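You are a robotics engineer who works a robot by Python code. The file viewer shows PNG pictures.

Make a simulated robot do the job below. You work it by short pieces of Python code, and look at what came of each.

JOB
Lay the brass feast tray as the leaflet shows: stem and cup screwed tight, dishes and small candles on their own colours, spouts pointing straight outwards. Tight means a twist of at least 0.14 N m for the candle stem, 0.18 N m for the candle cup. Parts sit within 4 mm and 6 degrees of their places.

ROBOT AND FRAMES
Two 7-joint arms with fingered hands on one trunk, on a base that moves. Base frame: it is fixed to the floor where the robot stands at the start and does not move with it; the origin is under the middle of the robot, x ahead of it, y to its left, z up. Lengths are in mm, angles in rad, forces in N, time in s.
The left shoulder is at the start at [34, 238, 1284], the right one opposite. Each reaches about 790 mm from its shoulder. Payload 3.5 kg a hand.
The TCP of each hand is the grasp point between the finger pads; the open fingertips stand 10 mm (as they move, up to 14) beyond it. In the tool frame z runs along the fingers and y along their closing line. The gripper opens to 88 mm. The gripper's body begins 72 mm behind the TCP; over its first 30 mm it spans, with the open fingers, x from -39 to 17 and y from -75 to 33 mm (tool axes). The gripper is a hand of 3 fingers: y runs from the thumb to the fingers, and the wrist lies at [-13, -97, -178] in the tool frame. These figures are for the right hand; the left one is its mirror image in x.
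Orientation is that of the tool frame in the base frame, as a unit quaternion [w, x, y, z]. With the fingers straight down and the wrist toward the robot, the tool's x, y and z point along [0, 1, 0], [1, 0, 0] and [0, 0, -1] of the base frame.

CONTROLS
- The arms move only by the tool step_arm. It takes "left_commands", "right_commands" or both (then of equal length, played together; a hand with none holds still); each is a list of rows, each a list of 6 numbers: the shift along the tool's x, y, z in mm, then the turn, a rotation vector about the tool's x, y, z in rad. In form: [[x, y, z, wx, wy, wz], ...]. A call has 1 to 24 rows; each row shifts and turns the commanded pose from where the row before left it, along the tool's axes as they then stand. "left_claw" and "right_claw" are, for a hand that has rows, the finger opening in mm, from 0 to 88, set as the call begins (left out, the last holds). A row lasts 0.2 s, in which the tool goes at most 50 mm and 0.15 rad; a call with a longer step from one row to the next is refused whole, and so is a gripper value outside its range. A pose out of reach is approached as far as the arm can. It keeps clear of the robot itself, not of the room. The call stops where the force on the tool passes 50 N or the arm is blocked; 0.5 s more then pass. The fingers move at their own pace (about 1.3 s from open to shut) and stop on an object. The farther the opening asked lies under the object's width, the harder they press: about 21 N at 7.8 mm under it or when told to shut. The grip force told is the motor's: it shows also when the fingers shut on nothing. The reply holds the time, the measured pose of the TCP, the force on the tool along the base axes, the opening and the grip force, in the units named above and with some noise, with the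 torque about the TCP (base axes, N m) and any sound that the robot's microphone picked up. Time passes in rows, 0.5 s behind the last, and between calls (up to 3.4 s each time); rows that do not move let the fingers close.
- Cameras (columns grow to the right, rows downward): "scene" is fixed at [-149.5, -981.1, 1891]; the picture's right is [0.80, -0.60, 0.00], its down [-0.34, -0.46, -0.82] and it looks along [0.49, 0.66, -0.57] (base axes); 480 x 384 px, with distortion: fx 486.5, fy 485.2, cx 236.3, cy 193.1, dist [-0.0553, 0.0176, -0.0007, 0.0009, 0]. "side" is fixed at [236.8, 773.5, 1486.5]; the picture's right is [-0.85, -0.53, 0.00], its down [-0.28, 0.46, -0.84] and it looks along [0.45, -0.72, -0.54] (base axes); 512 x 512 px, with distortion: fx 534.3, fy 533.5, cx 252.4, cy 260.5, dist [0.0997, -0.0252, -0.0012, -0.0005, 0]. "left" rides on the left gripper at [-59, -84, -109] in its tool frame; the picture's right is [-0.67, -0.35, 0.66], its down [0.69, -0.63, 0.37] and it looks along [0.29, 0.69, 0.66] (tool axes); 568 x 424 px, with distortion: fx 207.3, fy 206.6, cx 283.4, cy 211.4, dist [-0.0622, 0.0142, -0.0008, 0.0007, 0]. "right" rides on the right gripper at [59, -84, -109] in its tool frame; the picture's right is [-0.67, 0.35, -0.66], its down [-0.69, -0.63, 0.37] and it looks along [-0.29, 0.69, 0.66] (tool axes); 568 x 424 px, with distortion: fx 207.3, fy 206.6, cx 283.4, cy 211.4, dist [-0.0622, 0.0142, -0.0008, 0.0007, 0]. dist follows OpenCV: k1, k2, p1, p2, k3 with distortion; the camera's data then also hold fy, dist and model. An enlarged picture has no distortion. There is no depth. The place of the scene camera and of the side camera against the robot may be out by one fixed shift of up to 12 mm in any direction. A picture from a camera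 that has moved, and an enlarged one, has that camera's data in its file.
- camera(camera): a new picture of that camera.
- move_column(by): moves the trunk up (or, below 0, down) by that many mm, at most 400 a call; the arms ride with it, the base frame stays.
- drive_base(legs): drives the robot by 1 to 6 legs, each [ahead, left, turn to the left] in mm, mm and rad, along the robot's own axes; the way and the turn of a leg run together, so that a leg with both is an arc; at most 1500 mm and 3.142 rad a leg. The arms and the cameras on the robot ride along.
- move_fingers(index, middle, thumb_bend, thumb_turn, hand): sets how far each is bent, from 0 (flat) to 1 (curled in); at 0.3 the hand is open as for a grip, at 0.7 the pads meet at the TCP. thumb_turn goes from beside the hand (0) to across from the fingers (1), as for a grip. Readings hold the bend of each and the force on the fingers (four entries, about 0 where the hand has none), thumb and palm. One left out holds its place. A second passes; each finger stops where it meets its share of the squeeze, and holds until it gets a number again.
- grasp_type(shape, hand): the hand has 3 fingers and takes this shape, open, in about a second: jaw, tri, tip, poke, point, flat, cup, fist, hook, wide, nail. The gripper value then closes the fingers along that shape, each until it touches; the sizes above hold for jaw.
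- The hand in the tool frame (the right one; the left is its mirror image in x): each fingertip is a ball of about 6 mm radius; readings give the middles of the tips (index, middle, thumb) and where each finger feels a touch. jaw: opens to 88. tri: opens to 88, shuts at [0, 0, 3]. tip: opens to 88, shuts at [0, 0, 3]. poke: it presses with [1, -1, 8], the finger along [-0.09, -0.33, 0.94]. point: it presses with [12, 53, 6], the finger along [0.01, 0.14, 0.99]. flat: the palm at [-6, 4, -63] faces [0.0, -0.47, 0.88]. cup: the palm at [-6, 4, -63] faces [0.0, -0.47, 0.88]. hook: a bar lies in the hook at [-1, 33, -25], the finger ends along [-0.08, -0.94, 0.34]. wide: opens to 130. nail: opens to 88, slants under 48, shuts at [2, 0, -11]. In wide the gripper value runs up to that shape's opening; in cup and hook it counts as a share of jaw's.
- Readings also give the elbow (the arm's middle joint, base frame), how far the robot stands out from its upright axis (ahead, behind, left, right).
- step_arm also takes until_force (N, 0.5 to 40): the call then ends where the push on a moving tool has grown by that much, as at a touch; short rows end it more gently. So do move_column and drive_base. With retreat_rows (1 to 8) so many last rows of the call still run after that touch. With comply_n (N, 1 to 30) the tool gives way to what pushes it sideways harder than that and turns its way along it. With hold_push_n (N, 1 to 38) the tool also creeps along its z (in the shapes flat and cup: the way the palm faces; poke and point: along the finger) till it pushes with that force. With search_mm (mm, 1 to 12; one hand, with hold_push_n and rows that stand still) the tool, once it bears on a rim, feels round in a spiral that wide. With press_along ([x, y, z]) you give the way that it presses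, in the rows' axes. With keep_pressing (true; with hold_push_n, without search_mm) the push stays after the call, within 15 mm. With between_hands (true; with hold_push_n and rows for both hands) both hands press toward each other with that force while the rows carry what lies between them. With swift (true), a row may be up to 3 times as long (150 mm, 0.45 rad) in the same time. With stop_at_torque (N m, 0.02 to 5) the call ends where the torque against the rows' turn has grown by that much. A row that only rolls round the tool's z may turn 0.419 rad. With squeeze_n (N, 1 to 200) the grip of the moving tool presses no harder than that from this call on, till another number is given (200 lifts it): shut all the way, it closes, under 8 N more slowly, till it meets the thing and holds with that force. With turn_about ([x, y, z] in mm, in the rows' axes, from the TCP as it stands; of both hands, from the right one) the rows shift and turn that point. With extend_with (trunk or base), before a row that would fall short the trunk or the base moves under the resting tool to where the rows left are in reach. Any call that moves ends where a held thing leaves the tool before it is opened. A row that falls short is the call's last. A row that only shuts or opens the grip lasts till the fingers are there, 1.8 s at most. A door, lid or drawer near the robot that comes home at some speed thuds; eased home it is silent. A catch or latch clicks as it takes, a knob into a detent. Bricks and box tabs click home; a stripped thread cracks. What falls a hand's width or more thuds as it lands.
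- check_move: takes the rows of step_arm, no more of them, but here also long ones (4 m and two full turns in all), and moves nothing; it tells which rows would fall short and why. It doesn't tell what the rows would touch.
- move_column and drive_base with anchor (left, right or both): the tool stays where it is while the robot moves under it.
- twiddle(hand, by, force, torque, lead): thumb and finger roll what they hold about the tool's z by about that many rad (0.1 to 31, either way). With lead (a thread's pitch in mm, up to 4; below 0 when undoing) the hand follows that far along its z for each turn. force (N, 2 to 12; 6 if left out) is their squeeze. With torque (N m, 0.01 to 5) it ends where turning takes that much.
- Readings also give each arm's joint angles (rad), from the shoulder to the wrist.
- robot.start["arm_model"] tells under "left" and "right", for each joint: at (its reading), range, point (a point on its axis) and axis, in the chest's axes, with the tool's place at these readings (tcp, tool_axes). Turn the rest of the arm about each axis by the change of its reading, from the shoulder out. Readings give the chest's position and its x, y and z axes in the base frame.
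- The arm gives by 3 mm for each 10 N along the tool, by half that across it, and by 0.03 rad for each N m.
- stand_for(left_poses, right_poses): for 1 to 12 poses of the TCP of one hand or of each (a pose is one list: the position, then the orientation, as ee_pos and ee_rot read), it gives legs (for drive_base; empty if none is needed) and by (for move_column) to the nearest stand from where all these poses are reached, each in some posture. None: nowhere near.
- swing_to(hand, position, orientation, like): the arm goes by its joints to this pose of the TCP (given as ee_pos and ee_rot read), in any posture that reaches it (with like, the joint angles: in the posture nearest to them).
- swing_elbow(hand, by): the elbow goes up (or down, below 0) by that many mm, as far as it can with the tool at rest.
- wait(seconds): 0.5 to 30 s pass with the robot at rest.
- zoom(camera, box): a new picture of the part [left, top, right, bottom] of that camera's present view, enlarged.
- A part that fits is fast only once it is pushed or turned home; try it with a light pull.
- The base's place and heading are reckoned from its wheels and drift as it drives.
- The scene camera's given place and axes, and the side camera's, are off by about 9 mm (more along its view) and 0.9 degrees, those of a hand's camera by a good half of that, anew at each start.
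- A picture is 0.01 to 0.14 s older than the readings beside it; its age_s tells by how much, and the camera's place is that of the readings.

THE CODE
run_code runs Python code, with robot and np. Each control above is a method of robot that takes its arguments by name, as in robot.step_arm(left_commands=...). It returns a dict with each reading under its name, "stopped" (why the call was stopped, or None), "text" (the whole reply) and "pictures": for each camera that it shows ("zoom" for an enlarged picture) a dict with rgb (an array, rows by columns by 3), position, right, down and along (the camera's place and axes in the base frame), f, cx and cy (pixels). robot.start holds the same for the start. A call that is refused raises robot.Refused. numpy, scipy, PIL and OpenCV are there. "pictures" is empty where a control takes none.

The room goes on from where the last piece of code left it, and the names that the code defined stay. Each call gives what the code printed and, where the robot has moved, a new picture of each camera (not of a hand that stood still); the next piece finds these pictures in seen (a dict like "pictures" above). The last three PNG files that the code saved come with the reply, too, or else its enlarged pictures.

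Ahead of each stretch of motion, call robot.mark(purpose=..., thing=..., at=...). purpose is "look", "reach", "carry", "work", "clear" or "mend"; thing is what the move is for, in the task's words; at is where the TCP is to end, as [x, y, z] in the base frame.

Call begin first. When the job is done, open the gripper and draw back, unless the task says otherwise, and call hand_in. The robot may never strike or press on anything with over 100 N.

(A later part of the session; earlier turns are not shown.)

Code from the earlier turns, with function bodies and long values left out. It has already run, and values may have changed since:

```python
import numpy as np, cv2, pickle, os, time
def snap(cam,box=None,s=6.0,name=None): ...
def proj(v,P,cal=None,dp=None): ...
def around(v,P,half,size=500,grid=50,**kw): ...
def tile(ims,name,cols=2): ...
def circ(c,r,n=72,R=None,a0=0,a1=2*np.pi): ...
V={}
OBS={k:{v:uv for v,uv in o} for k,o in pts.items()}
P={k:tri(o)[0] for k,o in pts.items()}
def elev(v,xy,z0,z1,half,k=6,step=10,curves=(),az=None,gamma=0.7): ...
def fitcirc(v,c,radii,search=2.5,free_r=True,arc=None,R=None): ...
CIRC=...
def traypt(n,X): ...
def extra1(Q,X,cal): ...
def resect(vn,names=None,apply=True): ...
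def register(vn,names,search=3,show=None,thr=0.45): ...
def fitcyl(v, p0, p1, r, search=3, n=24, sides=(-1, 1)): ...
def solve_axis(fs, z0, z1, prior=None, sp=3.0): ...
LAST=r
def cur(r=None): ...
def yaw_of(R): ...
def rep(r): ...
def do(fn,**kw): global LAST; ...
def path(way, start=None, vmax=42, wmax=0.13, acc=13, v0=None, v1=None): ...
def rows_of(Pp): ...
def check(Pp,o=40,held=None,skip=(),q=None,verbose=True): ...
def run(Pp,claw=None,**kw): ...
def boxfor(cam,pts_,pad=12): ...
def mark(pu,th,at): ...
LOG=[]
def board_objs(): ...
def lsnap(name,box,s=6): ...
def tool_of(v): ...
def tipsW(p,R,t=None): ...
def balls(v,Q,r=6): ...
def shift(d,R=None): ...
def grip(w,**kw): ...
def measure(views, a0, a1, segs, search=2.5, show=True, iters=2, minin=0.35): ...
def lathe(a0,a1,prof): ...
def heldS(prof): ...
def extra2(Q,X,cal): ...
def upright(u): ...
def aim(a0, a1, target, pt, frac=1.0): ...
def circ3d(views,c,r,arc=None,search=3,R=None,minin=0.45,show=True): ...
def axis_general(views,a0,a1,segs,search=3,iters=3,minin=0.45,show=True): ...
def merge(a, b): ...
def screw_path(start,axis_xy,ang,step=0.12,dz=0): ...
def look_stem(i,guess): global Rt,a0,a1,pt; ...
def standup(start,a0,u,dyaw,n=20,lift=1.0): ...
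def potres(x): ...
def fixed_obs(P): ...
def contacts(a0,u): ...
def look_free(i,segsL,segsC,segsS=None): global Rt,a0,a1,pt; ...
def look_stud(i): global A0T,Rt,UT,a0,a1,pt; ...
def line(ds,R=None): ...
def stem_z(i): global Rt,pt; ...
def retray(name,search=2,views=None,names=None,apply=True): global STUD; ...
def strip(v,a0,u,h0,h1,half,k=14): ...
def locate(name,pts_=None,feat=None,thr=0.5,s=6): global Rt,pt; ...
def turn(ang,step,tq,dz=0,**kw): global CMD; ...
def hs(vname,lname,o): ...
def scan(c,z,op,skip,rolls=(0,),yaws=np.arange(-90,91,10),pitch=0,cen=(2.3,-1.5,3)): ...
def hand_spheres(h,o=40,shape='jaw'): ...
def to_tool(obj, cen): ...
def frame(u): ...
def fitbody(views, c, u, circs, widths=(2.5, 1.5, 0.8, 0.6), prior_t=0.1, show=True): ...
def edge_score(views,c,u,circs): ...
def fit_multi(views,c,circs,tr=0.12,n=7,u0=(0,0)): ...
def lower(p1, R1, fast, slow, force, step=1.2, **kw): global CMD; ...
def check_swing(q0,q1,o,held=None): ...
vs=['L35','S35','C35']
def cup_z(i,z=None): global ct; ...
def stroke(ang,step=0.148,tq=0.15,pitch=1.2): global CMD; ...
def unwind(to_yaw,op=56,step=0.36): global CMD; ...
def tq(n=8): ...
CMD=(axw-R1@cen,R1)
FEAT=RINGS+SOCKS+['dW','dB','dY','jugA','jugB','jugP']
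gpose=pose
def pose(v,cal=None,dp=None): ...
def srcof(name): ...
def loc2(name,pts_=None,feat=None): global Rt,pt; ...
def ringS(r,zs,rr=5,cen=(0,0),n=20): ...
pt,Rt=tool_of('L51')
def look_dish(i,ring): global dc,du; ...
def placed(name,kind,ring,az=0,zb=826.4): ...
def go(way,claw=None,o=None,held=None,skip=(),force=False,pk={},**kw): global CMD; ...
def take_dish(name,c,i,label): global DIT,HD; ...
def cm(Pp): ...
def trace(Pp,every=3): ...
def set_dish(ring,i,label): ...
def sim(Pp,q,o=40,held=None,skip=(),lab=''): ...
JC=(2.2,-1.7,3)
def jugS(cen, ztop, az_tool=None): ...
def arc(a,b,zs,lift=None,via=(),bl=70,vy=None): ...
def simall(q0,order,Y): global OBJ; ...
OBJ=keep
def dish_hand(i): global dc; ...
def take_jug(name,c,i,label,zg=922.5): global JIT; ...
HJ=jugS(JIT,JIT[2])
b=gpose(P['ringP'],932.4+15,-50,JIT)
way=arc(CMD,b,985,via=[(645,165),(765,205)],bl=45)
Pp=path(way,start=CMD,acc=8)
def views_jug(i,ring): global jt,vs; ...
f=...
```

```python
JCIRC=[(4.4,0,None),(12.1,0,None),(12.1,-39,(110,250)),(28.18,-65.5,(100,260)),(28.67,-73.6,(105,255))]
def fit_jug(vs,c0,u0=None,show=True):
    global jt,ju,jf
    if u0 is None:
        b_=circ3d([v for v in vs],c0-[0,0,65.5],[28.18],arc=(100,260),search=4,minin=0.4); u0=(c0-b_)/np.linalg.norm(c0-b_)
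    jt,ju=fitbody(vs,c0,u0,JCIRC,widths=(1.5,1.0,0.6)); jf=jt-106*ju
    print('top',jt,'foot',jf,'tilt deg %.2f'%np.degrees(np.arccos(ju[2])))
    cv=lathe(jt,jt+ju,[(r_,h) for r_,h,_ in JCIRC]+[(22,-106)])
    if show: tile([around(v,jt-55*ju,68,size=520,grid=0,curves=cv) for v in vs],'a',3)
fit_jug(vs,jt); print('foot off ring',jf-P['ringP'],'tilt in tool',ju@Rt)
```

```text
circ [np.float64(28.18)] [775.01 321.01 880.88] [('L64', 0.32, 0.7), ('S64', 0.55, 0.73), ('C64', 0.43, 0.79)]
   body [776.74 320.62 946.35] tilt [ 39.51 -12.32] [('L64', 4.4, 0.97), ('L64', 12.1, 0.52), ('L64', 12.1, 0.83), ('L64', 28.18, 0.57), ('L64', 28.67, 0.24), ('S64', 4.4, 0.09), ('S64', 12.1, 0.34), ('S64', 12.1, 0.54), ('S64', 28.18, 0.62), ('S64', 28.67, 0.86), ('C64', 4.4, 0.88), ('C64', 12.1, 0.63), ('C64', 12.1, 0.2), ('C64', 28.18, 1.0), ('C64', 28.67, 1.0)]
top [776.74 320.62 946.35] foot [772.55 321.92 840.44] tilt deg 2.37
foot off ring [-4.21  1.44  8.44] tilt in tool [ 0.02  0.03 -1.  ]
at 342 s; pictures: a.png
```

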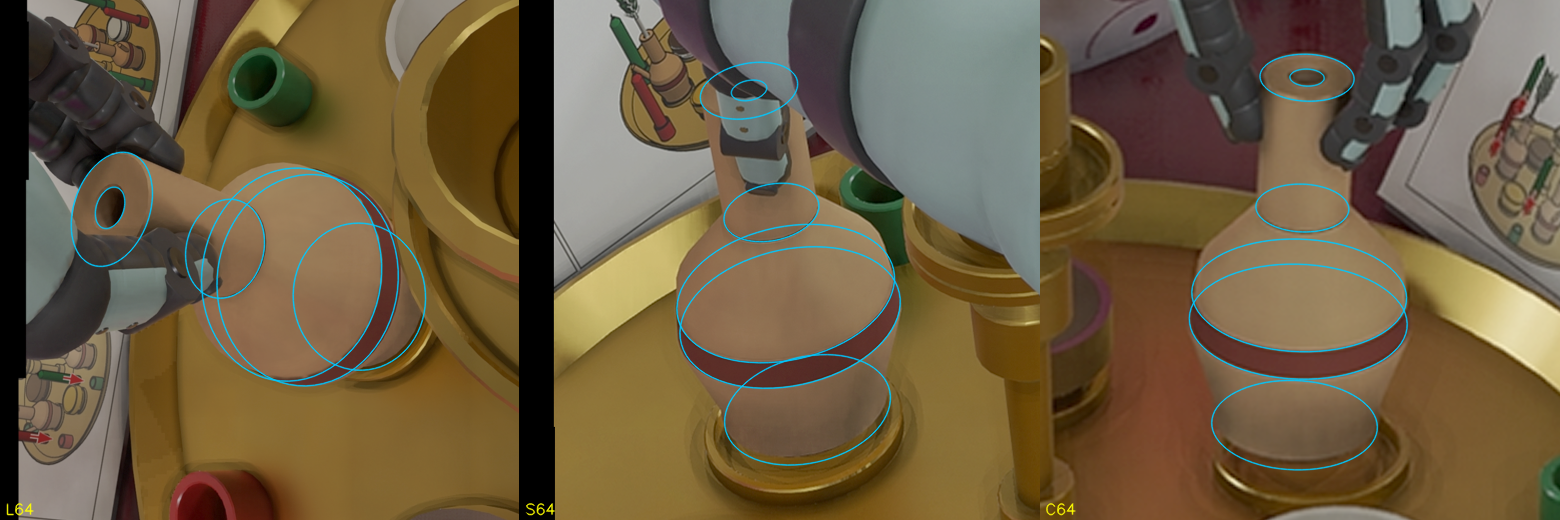

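```python
d=np.r_[(P['ringP']-jf)[:2],0]; hh=jf[2]-826.4
mark('carry','plain jug',list(np.round(CMD[0]+d-[0,0,hh])))
u_=ju.copy(); JIT=(jt-pt)@Rt
r=lower(CMD[0]+d-[0,0,1],CMD[1],max(3,hh-8),10,2.5,step=1.3)
views_jug(65,'ringP'); fit_jug(vs,jt,u_); print('foot off ring',jf-P['ringP'],'foot over floor',jf[2]-826.4)
```

```text
t 344.8 stop: stopped in row 12 (left hand): the force on the tool changed by as much as was asked; the commanded pose now lies on the row's line, as far along as the tool got | p [777.5 316.1 920.5] yaw -50.4 zaxis [   -0.68     1.88 -1000.  ] | F [-1.0, 0.7, -0.1] T [-0.03, 0.01, -0.01] | open 14.7 grip 15.0 [7.3, 7.6, 0.0, 0.1, 15.0, 0.0]
   tips [[-5.1, 11.1, 3.5], [10.4, 12.7, 3.3], [0.4, -15.0, 1.8]] elbow [436.9, 415.7, 1116.4] q [-0.302, 0.951, 0.567, 1.304, 1.806, -1.314, -0.476] chest [107.6, 50.3, 1273.5]
    left_touch: [[-2.8, 7.8, 2.8], [9.3, 8.5, 3.0], [1.0, -12.7, 1.9]]
   !! left joints allow a turn about the tool's z of: [1.047, -3.316]
   !! stopped in row 12 (left hand): the force on the tool changed by as much as was asked; the commanded pose now lies on the row's line, as far along as the tool got
   err [-2.17 -1.13  1.14] [ 1.88  0.68 -6.57]
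L65 n,med,max,dp: 6 0.15 0.3 [-0.6  -0.47  0.78] [ 1.7  -0.04  0.45] ['sockR2', 'sockR1', 'sockG1']
   tool [777.54 316.48 921.7 ] z [  -0.76    4.16 -999.99] read-tool [-0.04 -0.38 -1.2 ] cmd-tool [ 2.13  0.76 -0.9 ]
   circ [np.float64(4.4), np.float64(12.1)] [780.04 319.46 932.47] [('L65', 0.01, 0.53), ('S65', 0.24, 0.21), ('C65', 0.09, 0.64)]
top in tool [  3.85  -0.74 -10.76] off ring [  3.29  -1.03 100.47]
   body [780.16 319.45 932.36] tilt [ 20.56 -14.9 ] [('L65', 4.4, 0.94), ('L65', 12.1, 0.61), ('L65', 12.1, 0.94), ('L65', 28.18, 0.15), ('L65', 28.67, 0.59), ('S65', 4.4, 0.33), ('S65', 12.1, 0.21), ('S65', 12.1, 0.23), ('S65', 28.18, 1.0), ('S65', 28.67, 0.97), ('C65', 4.4, 1.0), ('C65', 12.1, 0.71), ('C65', 12.1, 0.2), ('C65', 28.18, 1.0), ('C65', 28.67, 1.0)]
top [780.16 319.45 932.36] foot [777.98 321.03 826.39] tilt deg 1.45
foot off ring [ 1.22  0.54 -5.61] foot over floor -0.007488979136383023
at 345 s; pictures: scene, left, side, a.png
```

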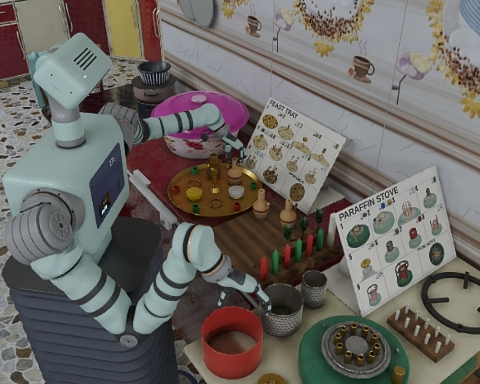

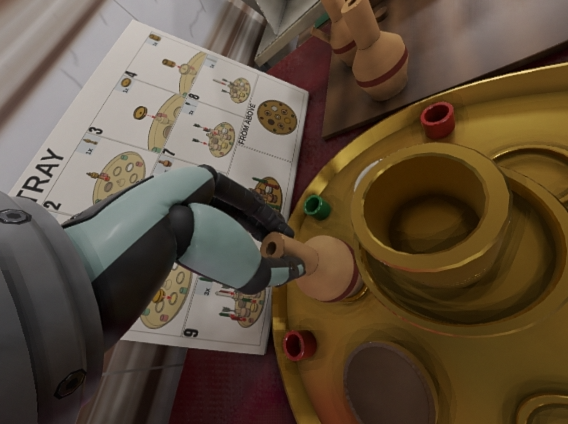

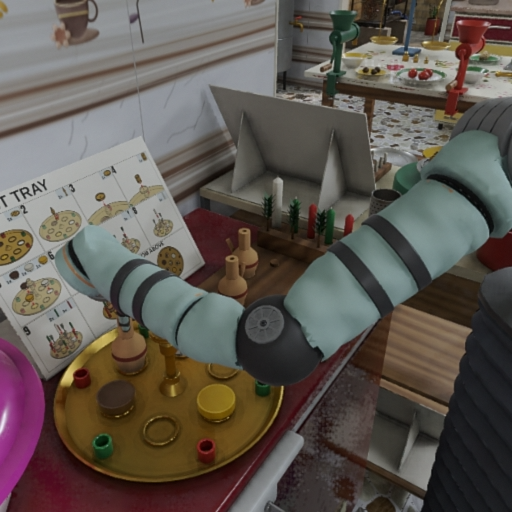

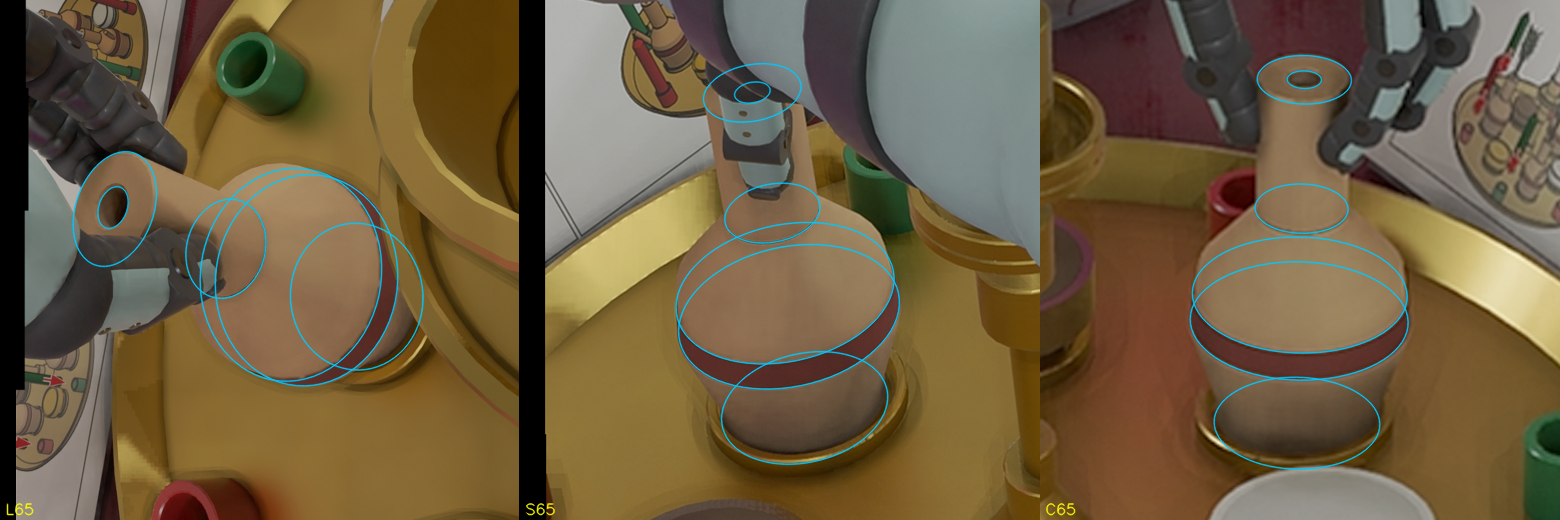

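```python
placed('jugP','jug','ringP'); FEAT.remove('ringP')
mark('clear','plain jug',list(np.round(CMD[0]+[0,0,40])))
r=grip(44)
h=gpose(P['jugB'],953,-60,JC)
way=[(np.r_[CMD[0][:2],972],CMD[1],(30,40)),(np.r_[h[0][:2],975],h[1],(50,15)),(h[0],h[1],0)]
Pp=path(way,start=CMD); sim(Pp,LAST['left_joint angles'],46,None,('jugP',))
mark('reach','spouted jug',list(np.round(h[0])))
r=go(way,skip=('jugP',))
loc2('L66',pts_=[P['jugB'],P['jugB']-[0,0,100],P['jugB']+[45,0,-30],P['jugA']+[0,-45,-30]])
f=fitcirc('L66',P['jugB'],CIRC['jugB'],3,free_r=False); print(f,'jug in tool',(f[0]-pt)@Rt)
pts=[P['jugA'],P['jugB'],P['jugA']-[0,0,106],P['jugB']+[45,0,-100]]
snap('side',boxfor('side',pts,pad=30),name='S66'); snap('scene',boxfor('scene',pts,pad=22),name='C66')
snap('side',boxfor('side',[P['ringP'],P['ringP']+[0,0,100]],pad=32),name='S66p'); snap('scene',boxfor('scene',[P['ringP'],P['ringP']+[0,0,100]],pad=24),name='C66p')
fit_jug(['S66p','C66p'],P['ringP']+[1,0,100.4],np.array([0,0,1.]),show=False); print('plain jug foot off ring',jf-P['ringP']); JP={'jugP':jt.copy()}
tile([around(v,P[j]+[0,0,-45],62,size=450,grid=0) for j in('jugB','jugA') for v in ('L66','S66','C66')],'a',3)
```

```text
t 346.3 stop: None | p [777.6 316.  920.6] yaw -50.4 zaxis [   -0.68     1.88 -1000.  ] | F [0.3, 0.3, -0.5] T [-0.01, 0.0, 0.01] | open 43.5 grip 0.0 [0.1, 0.0, 0.0, 0.0, 0.0, 0.0]
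   tips [[-4.8, 27.3, 2.9], [10.7, 27.2, 2.8], [0.0, -28.9, 2.6]] elbow [436.9, 415.7, 1116.4] q [-0.302, 0.951, 0.567, 1.304, 1.806, -1.314, -0.476] chest [107.6, 50.2, 1273.5]
    left_mean force: [-0.17, 0.23, 0.3]
   !! left joints allow a turn about the tool's z of: [1.047, -3.316]
         n13 ok=1 {'hand': (16, 'jugB', 13), 'arm': (90, 'cup', 0), 'held': (999,)} lim (0.77, 4) |q6|>1.28 dq 0.10 elb [ 522.  308. 1097.] [ 0.2  0.9 -0.1  1.7  1.4 -1.3  0.3]
rows 13 ik True {'hand': (14.8, 'jugB', 'row13', 20), 'arm': (90.4, 'cup', 'row0', 1), 'held': (999,)} end elbow [ 522.07  308.17 1096.69] q [ 0.22  0.92 -0.08  1.7   1.35 -1.32  0.3 ]
t 349.3 stop: None | p [731.9  -6.1 956.5] yaw -60.1 zaxis [   5.28    3.48 -999.98] | F [0.8, 0.4, -0.5] T [0.03, 0.02, -0.01] | open 43.5 grip 0.1 [0.0, 0.1, 0.0, 0.0, 0.0, 0.0]
   tips [[-4.5, 27.8, 2.5], [10.7, 27.2, 2.8], [1.0, -29.2, 2.4]] elbow [520.5, 309.4, 1095.6] q [0.201, 0.913, -0.065, 1.728, 1.344, -1.33, 0.316] chest [107.0, 48.3, 1273.5]
   !! left joints allow a turn about the tool's z of: [4.189, -2.967]
   err [-4.02 -0.39  0.5 ] [ 3.49 -5.28 -1.62]
   (no features) tool [732.82  -6.24 957.05] cmd-tool [ 3.09  0.53 -1.05]
(array([740.43,  -5.46, 936.04]), array([ 4.4, 12.1]), np.float64(0.12222222222222222)) jug in tool [ 6.85  3.14 21.05]
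   body [778.44 320.74 931.98] tilt [ 3.52 -3.64] [('S66p', 4.4, 1.0), ('S66p', 12.1, 0.77), ('S66p', 12.1, 0.2), ('S66p', 28.18, 1.0), ('S66p', 28.67, 0.97), ('C66p', 4.4, 1.0), ('C66p', 12.1, 0.91), ('C66p', 12.1, 0.4), ('C66p', 28.18, 1.0), ('C66p', 28.67, 1.0)]
top [778.44 320.74 931.98] foot [778.06 321.12 825.99] tilt deg 0.29
plain jug foot off ring [ 1.31  0.63 -6.01]
at 349 s; pictures: scene, left, side, a.png
```

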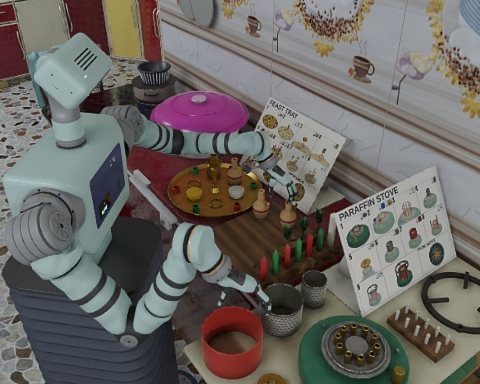

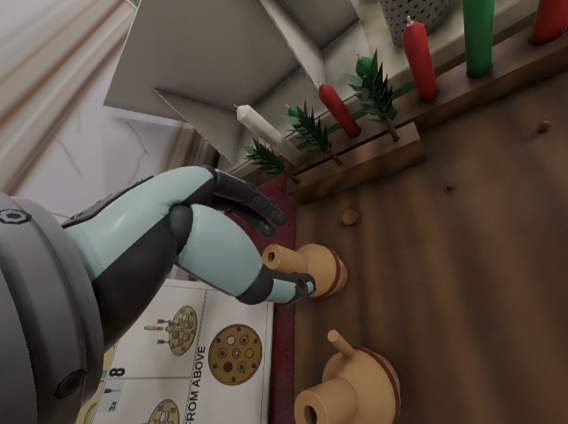

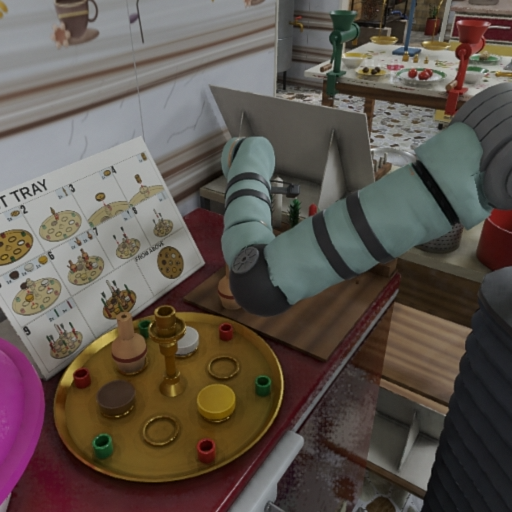

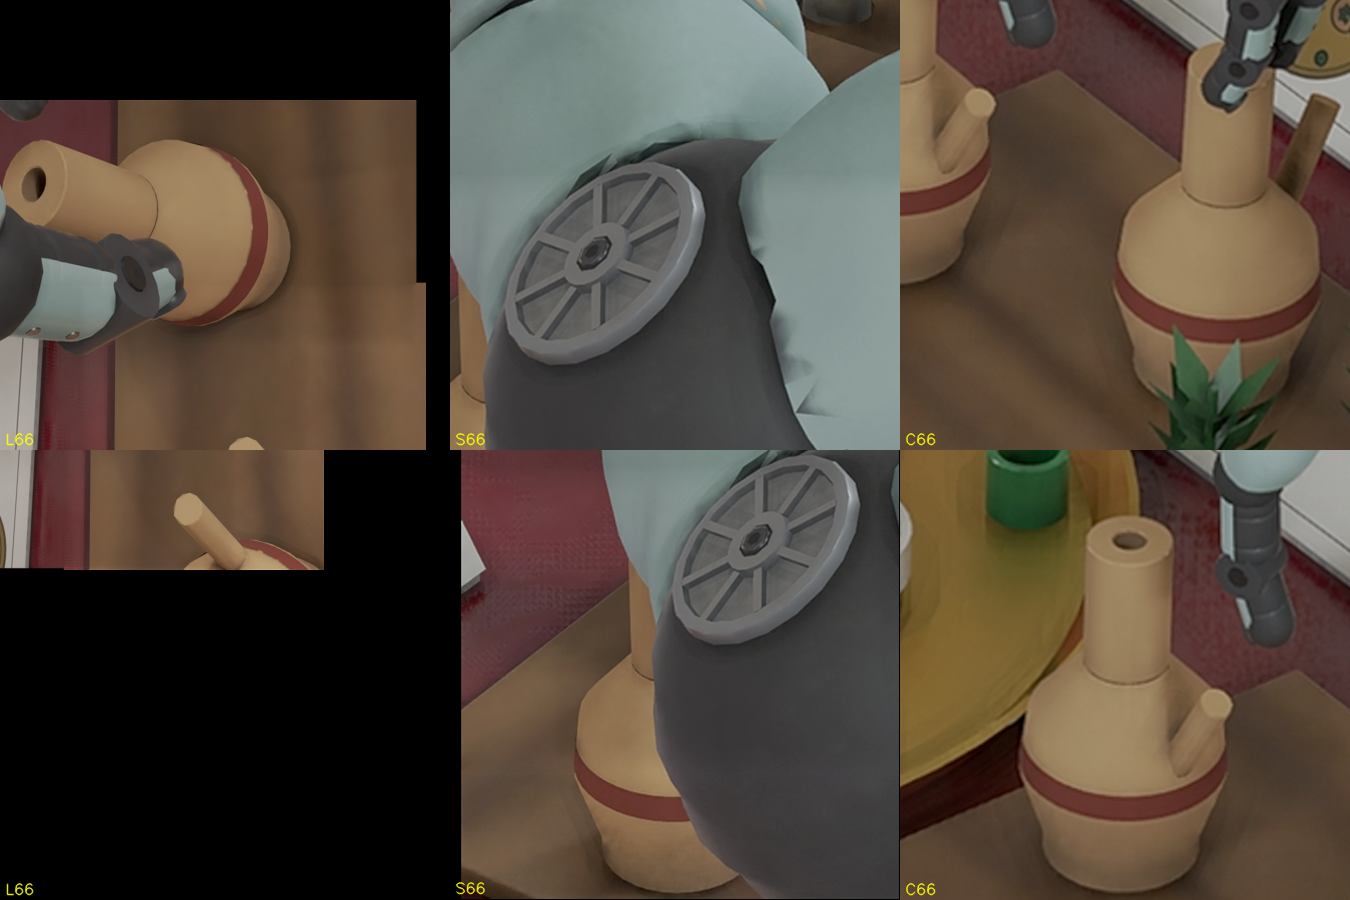

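```python
f=fitcirc('L66',P['jugB'],CIRC['jugB'],7,free_r=False); print(f,'jug in tool',(f[0]-pt)@Rt)
f2=fitcirc('L66',P['jugB']-[0,0,65.5],[28.18],6,free_r=False,arc=(100,260)); print(f2)
f3=fitcirc('C66',P['jugB']-[0,0,65.5],[28.18],3,free_r=False,arc=(100,260)); print(f3)
lsnap('L66b',[200,200,420,424])
tile([around('L66b',P['jugB']-[0,0,30],60,size=600,grid=0,curves=[circ(P['jugB'],12.1),circ(P['jugB']-[0,0,65.5],28.2)]),around('L66b',P['jugA']-[0,15,30],60,size=600,grid=0,curves=[circ(P['jugA'],12.1),circ(P['jugA']-[0,0,65.5],28.2)])],'a',2)
```

```text
(array([732.74,   3.37, 936.04]), array([ 4.4, 12.1]), np.float64(0.2222222222222222)) jug in tool [ 4.58 -8.35 21.05]
(array([740.22,  -2.09, 870.54]), array([28.18]), np.float64(0.21428571428571427))
(array([732.8 ,  -6.36, 870.54]), array([28.18]), np.float64(0.02857142857142857))
at 349 s; pictures: a.png
```

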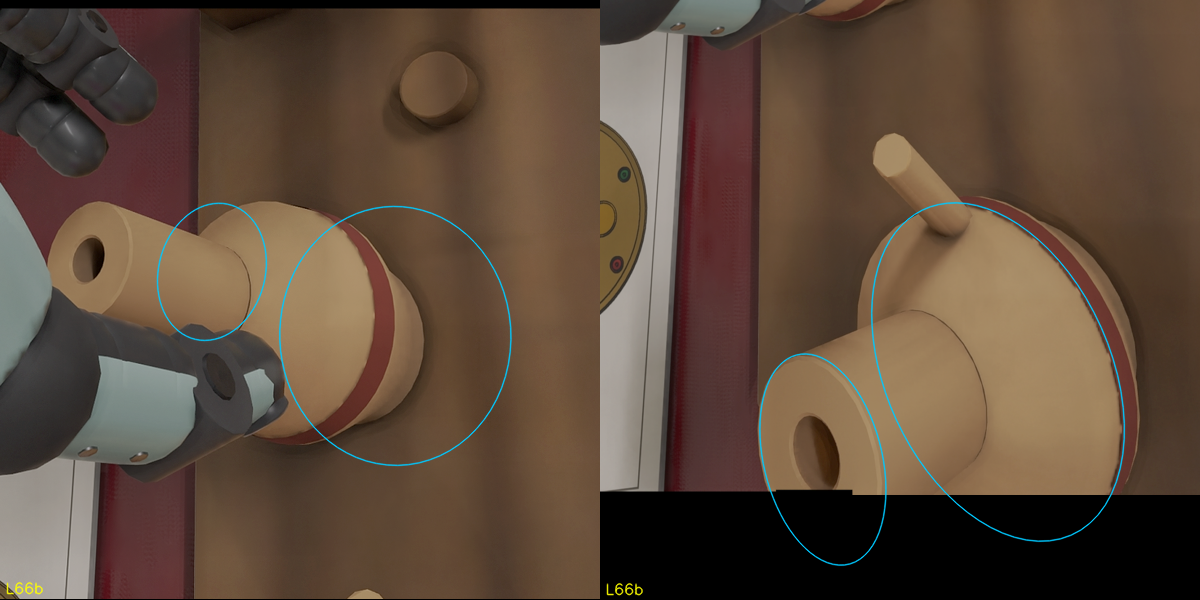

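```python
print([ (k,V[k].cam) for k in list(V)[:14]]); print(OBS['jugB'].keys(), OBJ['jugB'][:3])
now=robot.camera(camera='scene')['pictures']['scene']['rgb']; st=robot.start['pictures']['scene']['rgb']
a=cv2.resize(np.ascontiguousarray(st[185:265,200:320]),None,fx=6,fy=6,interpolation=cv2.INTER_CUBIC); b_=cv2.resize(np.ascontiguousarray(now[185:265,200:320]),None,fx=6,fy=6,interpolation=cv2.INTER_CUBIC)
tile([a,b_],'b',2)
for dx in (20,25,30,35):
    f=fitcirc('L66b',P['jugB']+[dx,0,0],CIRC['jugB'],4,free_r=False); print(f)
```

```text
[('S0', 'side'), ('C0', 'scene'), ('L0', 'left'), ('R0', 'right'), ('Cw', 'scene'), ('Rw', 'right'), ('Lw', 'left'), ('S0h', 'side'), ('C0h', 'scene'), ('L1', 'left'), ('C1', 'scene'), ('S1', 'side'), ('Ch', 'scene'), ('Lh', 'left')]
dict_keys(['S0', 'L0', 'R0', 'C0', 'L1', 'L1b', 'L30']) [(np.float64(736.9709663164781), np.float64(-3.1390882510678235), 29, np.float64(830.4518906809844), np.float64(882.4518906809844)), (np.float64(736.9709663164781), np.float64(-3.1390882510678235), 21, np.float64(882.4518906809844), np.float64(892.4518906809844)), (np.float64(736.9709663164781), np.float64(-3.1390882510678235), 12, np.float64(892.4518906809844), np.float64(936.4518906809844))]
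(array([759.61,  -5.94, 936.04]), array([ 4.4, 12.1]), np.float64(0.17222222222222222))
(array([763.37,  -2.84, 936.04]), array([ 4.4, 12.1]), np.float64(0.2111111111111111))
(array([770.3 ,  -6.1 , 936.04]), array([ 4.4, 12.1]), np.float64(0.15))
(array([770.3 ,  -6.1 , 936.04]), array([ 4.4, 12.1]), np.float64(0.15))
at 349 s; pictures: b.png
```

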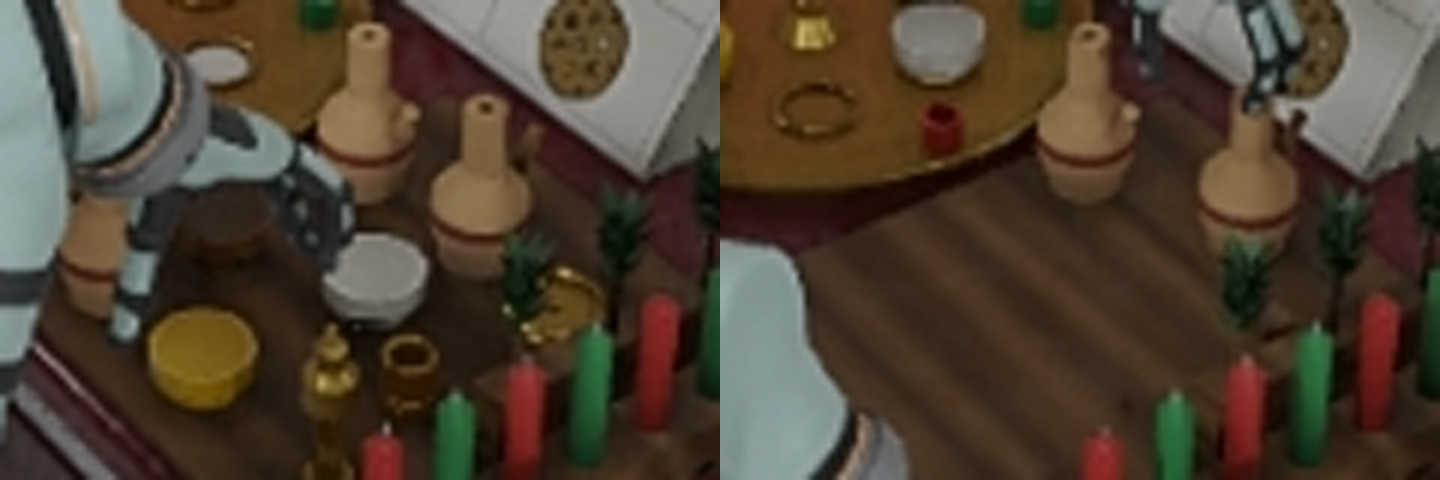

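```python
import os,glob
print(os.getcwd()); fs=sorted(glob.glob('*scene*.png')); print(len(fs),fs[-40:])
print([k for k in V if V[k].cam=='scene'][-30:])
```

```text
/workdir/runs/start0
0 []
['C29', 'C30', 'C32', 'C33', 'C35', 'C36', 'C37', 'C38', 'C39', 'C40', 'C41', 'C42', 'C44', 'C46', 'C47', 'C48', 'C52', 'C53', 'C54', 'C56', 'C57', 'C58', 'C60', 'C61', 'C62', 'C64', 'CA', 'C65', 'C66', 'C66p']
at 349 s; pictures: none, as the robot has not moved
```

```python
ims=[]; J0=P['jugB'].copy()
ks=list(V); i0=ks.index('L30')
for k in ks[i0:]:
    v=V[k]
    try:
        C,R=pose(v); ok=[]
        for pnt in (J0,J0-[0,0,65],J0-[0,0,100]):
            if (pnt-C)@R[:,2]>20:
                u=proj(v,pnt); 
                if 0<u[0]<v.img.shape[1] and 0<u[1]<v.img.shape[0] and v.img[int(u[1]),int(u[0])].sum()>0: ok.append(1)
        if ok: ims.append(around(v,J0-[0,0,50],85,size=250,grid=0,curves=[circ(J0,12.1),circ(J0-[0,0,65.5],28.2)])); print(k,end=' ')
    except Exception as e: print('x',k,e)
tile(ims[:24],'a',6)
```

```text
L30 S30 C30 L34 L50 L51 C52 C53 L54 C54 L58 L59 L62 C62 L63 L64 C64 SA CA C65 L66 S66 C66 C66p L66b
at 349 s; pictures: a.png
```

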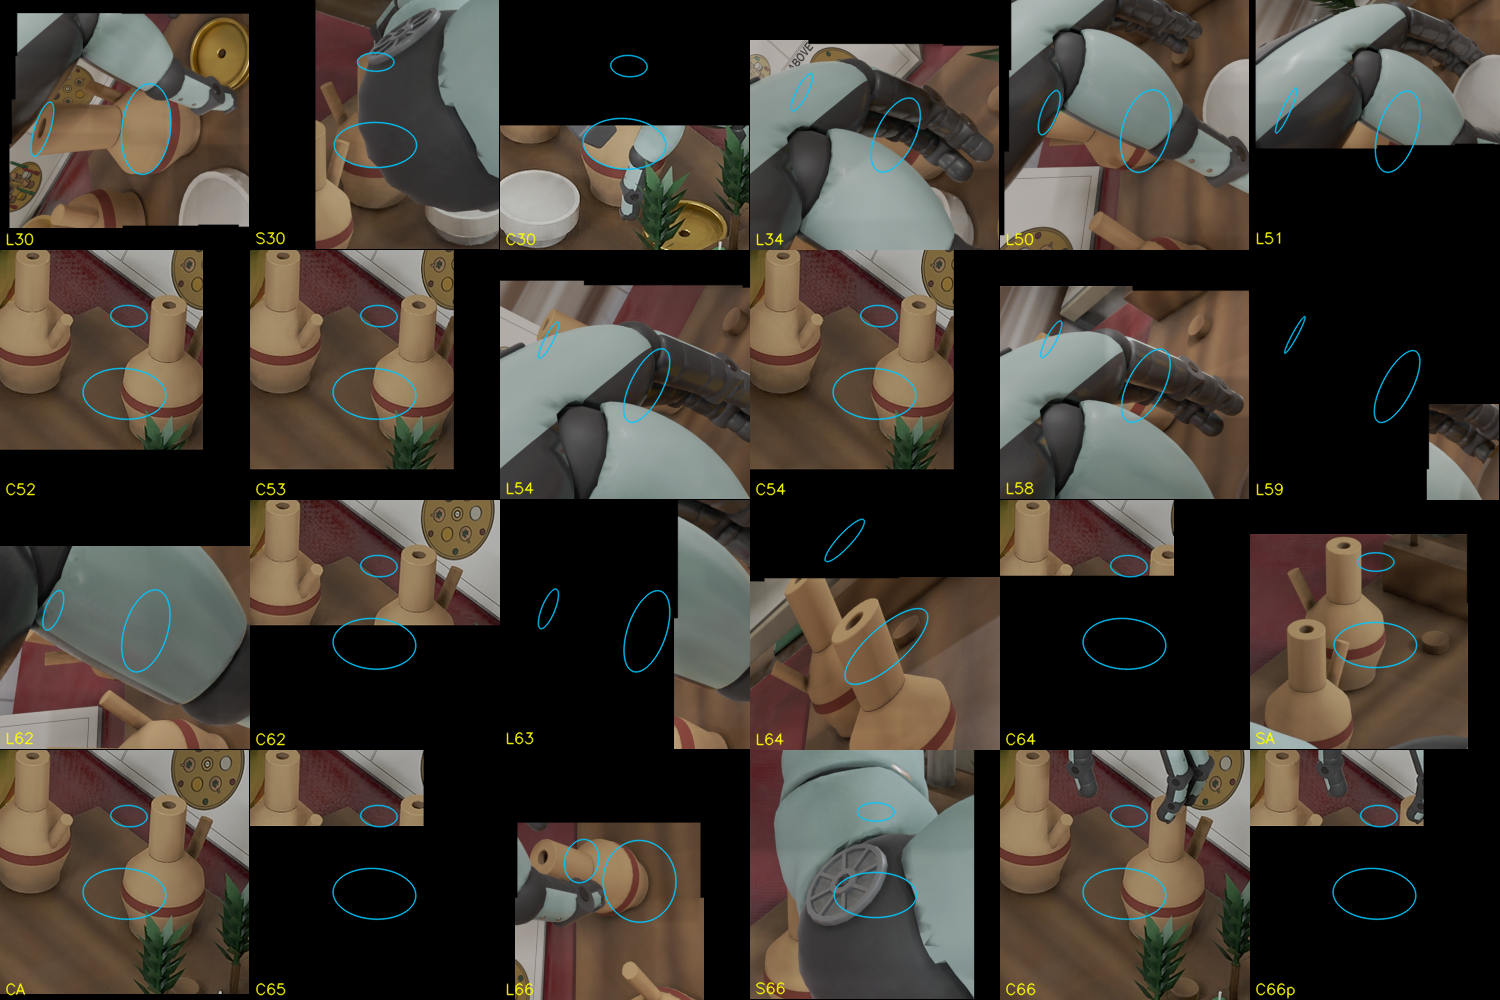

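```python
for dx,dy in ((33,-3),(36,-6),(30,-6)):
    c=circ3d(['SA','CA','C62'],J0+[dx,dy,0],[4.4,12.1],search=5,minin=0.4)
J1=c.copy()
fit_jug(['SA','CA','C66'],J1,np.array([0,0,1.]),show=False); J1=jt.copy()
cv=lambda J:[circ(J,12.1),circ(J-[0,0,65.5],28.2),circ(J-[0,0,73.6],28.7)]
tile([around(v,J0+[15,0,-60],75,size=480,grid=0,curves=cv(J)) for J in (J0,J1) for v in ('L34','L50','L66b')],'a',3)
```

```text
circ [np.float64(4.4), np.float64(12.1)] [766.78  -9.33 936.03] [('SA', 0.01, 0.57), ('CA', 0.03, 0.72), ('C62', 0.03, 0.76)]
   circ [np.float64(4.4), np.float64(12.1)] [766.79  -9.33 936.03] [('SA', 0.01, 0.59), ('CA', 0.03, 0.74), ('C62', 0.03, 0.71)]
   circ [np.float64(4.4), np.float64(12.1)] [766.79  -9.33 936.03] [('SA', 0.01, 0.56), ('CA', 0.03, 0.72), ('C62', 0.03, 0.71)]
   body [766.8   -9.39 935.95] tilt [ 0.86 -0.7 ] [('SA', 4.4, 0.91), ('SA', 12.1, 0.87), ('SA', 12.1, 0.06), ('SA', 28.18, 0.6), ('SA', 28.67, 0.59), ('CA', 4.4, 0.94), ('CA', 12.1, 0.91), ('CA', 12.1, 0.8), ('CA', 28.18, 1.0), ('CA', 28.67, 0.95), ('C66', 4.4, 0.27), ('C66', 12.1, 0.48), ('C66', 12.1, 0.29), ('C66', 28.18, 1.0), ('C66', 28.67, 0.95)]
top [766.8   -9.39 935.95] foot [766.71  -9.31 829.95] tilt deg 0.06
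at 349 s; pictures: a.png
```

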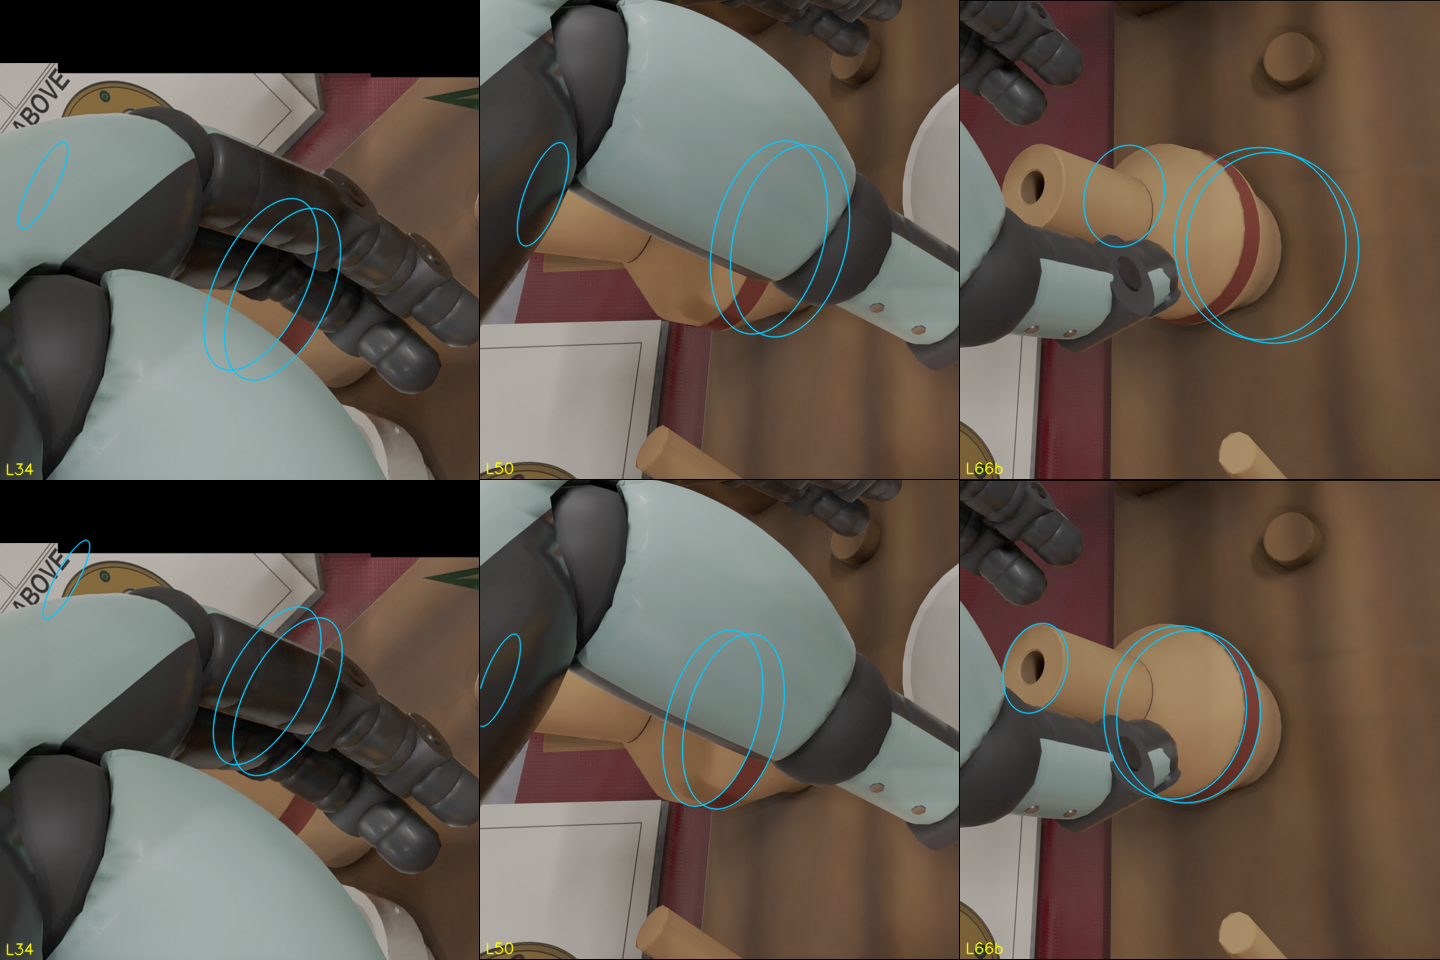

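```python
fs=sorted(os.listdir('.')); print(len(fs),fs[:20],fs[-10:])
i=[k for k,l in enumerate(LOG) if l[2].get('time_s',0)>282][0]
for l in LOG[i:i+3]: print(l[0],{k:(v if k!='left_commands' else len(v)) for k,v in l[1].items()}); print(l[2]['text'][-700:]); print()
```

```text
20 ['.link', '.mark', '.new', '.shown', 'a.png', 'b.png', 'c.png', 'cal.pkl', 'leaf.png', 'lib.py', 'lib2.py', 'lib3.py', 'lib4.py', 'lib5.py', 'lib6.py', 'lib7.py', 'lib8.py', 'now.json', 'pics', 'printed.txt'] ['lib2.py', 'lib3.py', 'lib4.py', 'lib5.py', 'lib6.py', 'lib7.py', 'lib8.py', 'now.json', 'pics', 'printed.txt']
step_arm {'left_commands': 1, 'left_claw': 46}
]
right_wrist_torque: [-0.01, -0.03, -0.01]
right_opening: 87.5
right_gripper_force: 0.0
right_shape: jaw
right_bend: [0.3, 0.3, 0.3, 0.97]
right_finger forces: [0.0, 0.1, 0.1, 0.0, 0.0, 0.1]
right_fingertips: [[5.5, 48.9, 2.1], [-9.4, 50.7, 2.2], [0.4, -50.5, 1.2]]
right_joint angles: [0.475, 0.007, 0.005, 2.253, 1.157, -2.775, 1.312]
right_elbow: [89.7, -251.0, 1014.5]
left joints allow a turn about the tool's z of: [1.222, -2.793]
trunk travel left (down, up): [-351.0, 103.0]
robot x, y, heading: [117.5, 34.0, -0.771]
stands out: [492.0, 255.0, 712.0, 298.0]
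chest position: [106.9, 50.2, 1275.7]
chest axes: [[0.7168, -0.6966, -0.0314], [0.6969, 0.7172, -0.0017], [0.0237, -0.0207, 0.9995]]

step_arm {'left_commands': 23, 'left_claw': 82}
4]
right_wrist_torque: [0.04, -0.01, -0.03]
right_opening: 87.5
right_gripper_force: 0.2
right_shape: jaw
right_bend: [0.3, 0.3, 0.3, 0.97]
right_finger forces: [0.0, 0.1, 0.0, 0.0, 0.1, 0.1]
right_fingertips: [[5.5, 48.9, 2.1], [-9.4, 50.7, 2.2], [0.4, -50.5, 1.2]]
right_joint angles: [0.475, 0.005, 0.003, 2.255, 1.155, -2.775, 1.312]
right_elbow: [89.2, -253.4, 1016.1]
left joints allow a turn about the tool's z of: [4.189, -3.316]
trunk travel left (down, up): [-351.0, 103.0]
robot x, y, heading: [117.5, 34.0, -0.771]
stands out: [492.0, 255.0, 588.0, 299.0]
chest position: [107.2, 49.4, 1276.4]
chest axes: [[0.7168, -0.6966, -0.0318], [0.6969, 0.7172, -0.0011], [0.0236, -0.0213, 0.9995]]

step_arm {'left_commands': 4}
0.3]
right_wrist_torque: [0.01, 0.02, 0.01]
right_opening: 87.5
right_gripper_force: 0.0
right_shape: jaw
right_bend: [0.3, 0.3, 0.3, 0.97]
right_finger forces: [0.0, 0.0, 0.0, 0.0, 0.0, 0.1]
right_fingertips: [[5.5, 48.9, 2.1], [-9.4, 50.7, 2.2], [0.4, -50.5, 1.2]]
right_joint angles: [0.475, 0.005, 0.003, 2.255, 1.155, -2.775, 1.312]
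right_elbow: [89.2, -253.4, 1016.1]
left joints allow a turn about the tool's z of: [4.189, -3.142]
trunk travel left (down, up): [-351.0, 103.0]
robot x, y, heading: [117.5, 34.0, -0.771]
stands out: [492.0, 255.0, 578.0, 299.0]
chest position: [107.1, 49.6, 1276.4]
chest axes: [[0.7168, -0.6965, -0.0316], [0.6968, 0.7172, -0.0011], [0.0235, -0.0212, 0.9995]]
at 349 s; pictures: none, as the robot has not moved
```

```python
fs=sorted(glob.glob('pics/*scene*.png')); print(len(fs),[os.path.basename(f) for f in fs[-60:]])
from PIL import Image
ims=[]
for f_ in fs[-60:]:
    im=np.array(Image.open(f_).convert('RGB'))
    if im.shape[:2]!=(384,480): continue
    a=cv2.resize(np.ascontiguousarray(im[185:240,250:305]),None,fx=2.7,fy=2.7,interpolation=cv2.INTER_CUBIC); cv2.putText(a,os.path.basename(f_)[:4],(2,12),0,0.45,(255,255,0),1); ims.append(a)
tile(ims,'a',10)
```

```text
81 ['1427_scene.png', '1468_scene.png', '1492_scene.png', '1516_scene.png', '1538_scene.png', '1557_scene.png', '1564_scene.png', '1569_scene.png', '1571_scene.png', '1575_scene.png', '1604_scene.png', '1632_scene.png', '1634_scene.png', '1639_scene.png', '164_scene.png', '1658_scene.png', '1666_scene.png', '1698_scene.png', '1730_scene.png', '1732_scene.png', '1768_scene.png', '1778_scene.png', '1808_scene.png', '1838_scene.png', '1853_scene.png', '1866_scene.png', '193_scene.png', '235_scene.png', '269_scene.png', '302_scene.png', '324_scene.png', '378_scene.png', '397_scene.png', '437_scene.png', '469_scene.png', '505_scene.png', '520_scene.png', '539_scene.png', '578_scene.png', '604_scene.png', '632_scene.png', '661_scene.png', '685_scene.png', '713_scene.png', '730_scene.png', '746_scene.png', '763_scene.png', '781_scene.png', '798_scene.png', '811_scene.png', '860_scene.png', '862_scene.png',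 '890_scene.png', '900_scene.png', '924_scene.png', '928_scene.png', '952_scene.png', '976_scene.png', '979_scene.png', '997_scene.png']
at 349 s; pictures: a.png
```

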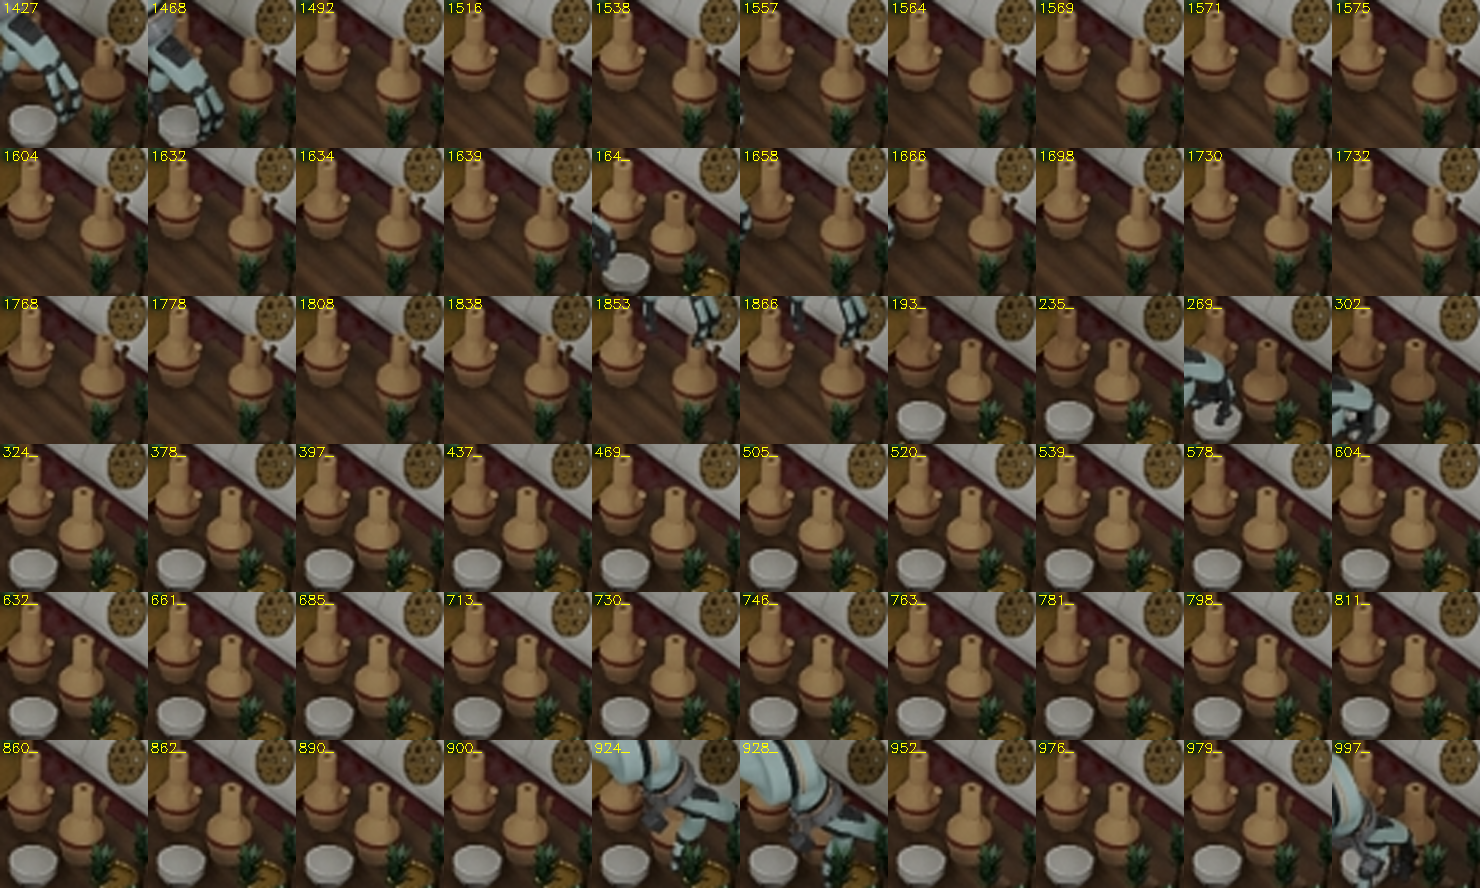

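```python
fs=sorted(glob.glob('pics/*scene*.png'),key=lambda f:int(os.path.basename(f).split('_')[0])); ims=[]
for f_ in fs:
    n=int(os.path.basename(f_).split('_')[0])
    if not 975<n<1470: continue
    im=np.array(Image.open(f_).convert('RGB'))
    a=cv2.resize(np.ascontiguousarray(im[185:240,250:305]),None,fx=3.3,fy=3.3,interpolation=cv2.INTER_CUBIC); cv2.putText(a,str(n),(2,12),0,0.45,(255,255,0),1); ims.append(a)
tile(ims,'a',8)
```

```text
at 349 s; pictures: a.png
```

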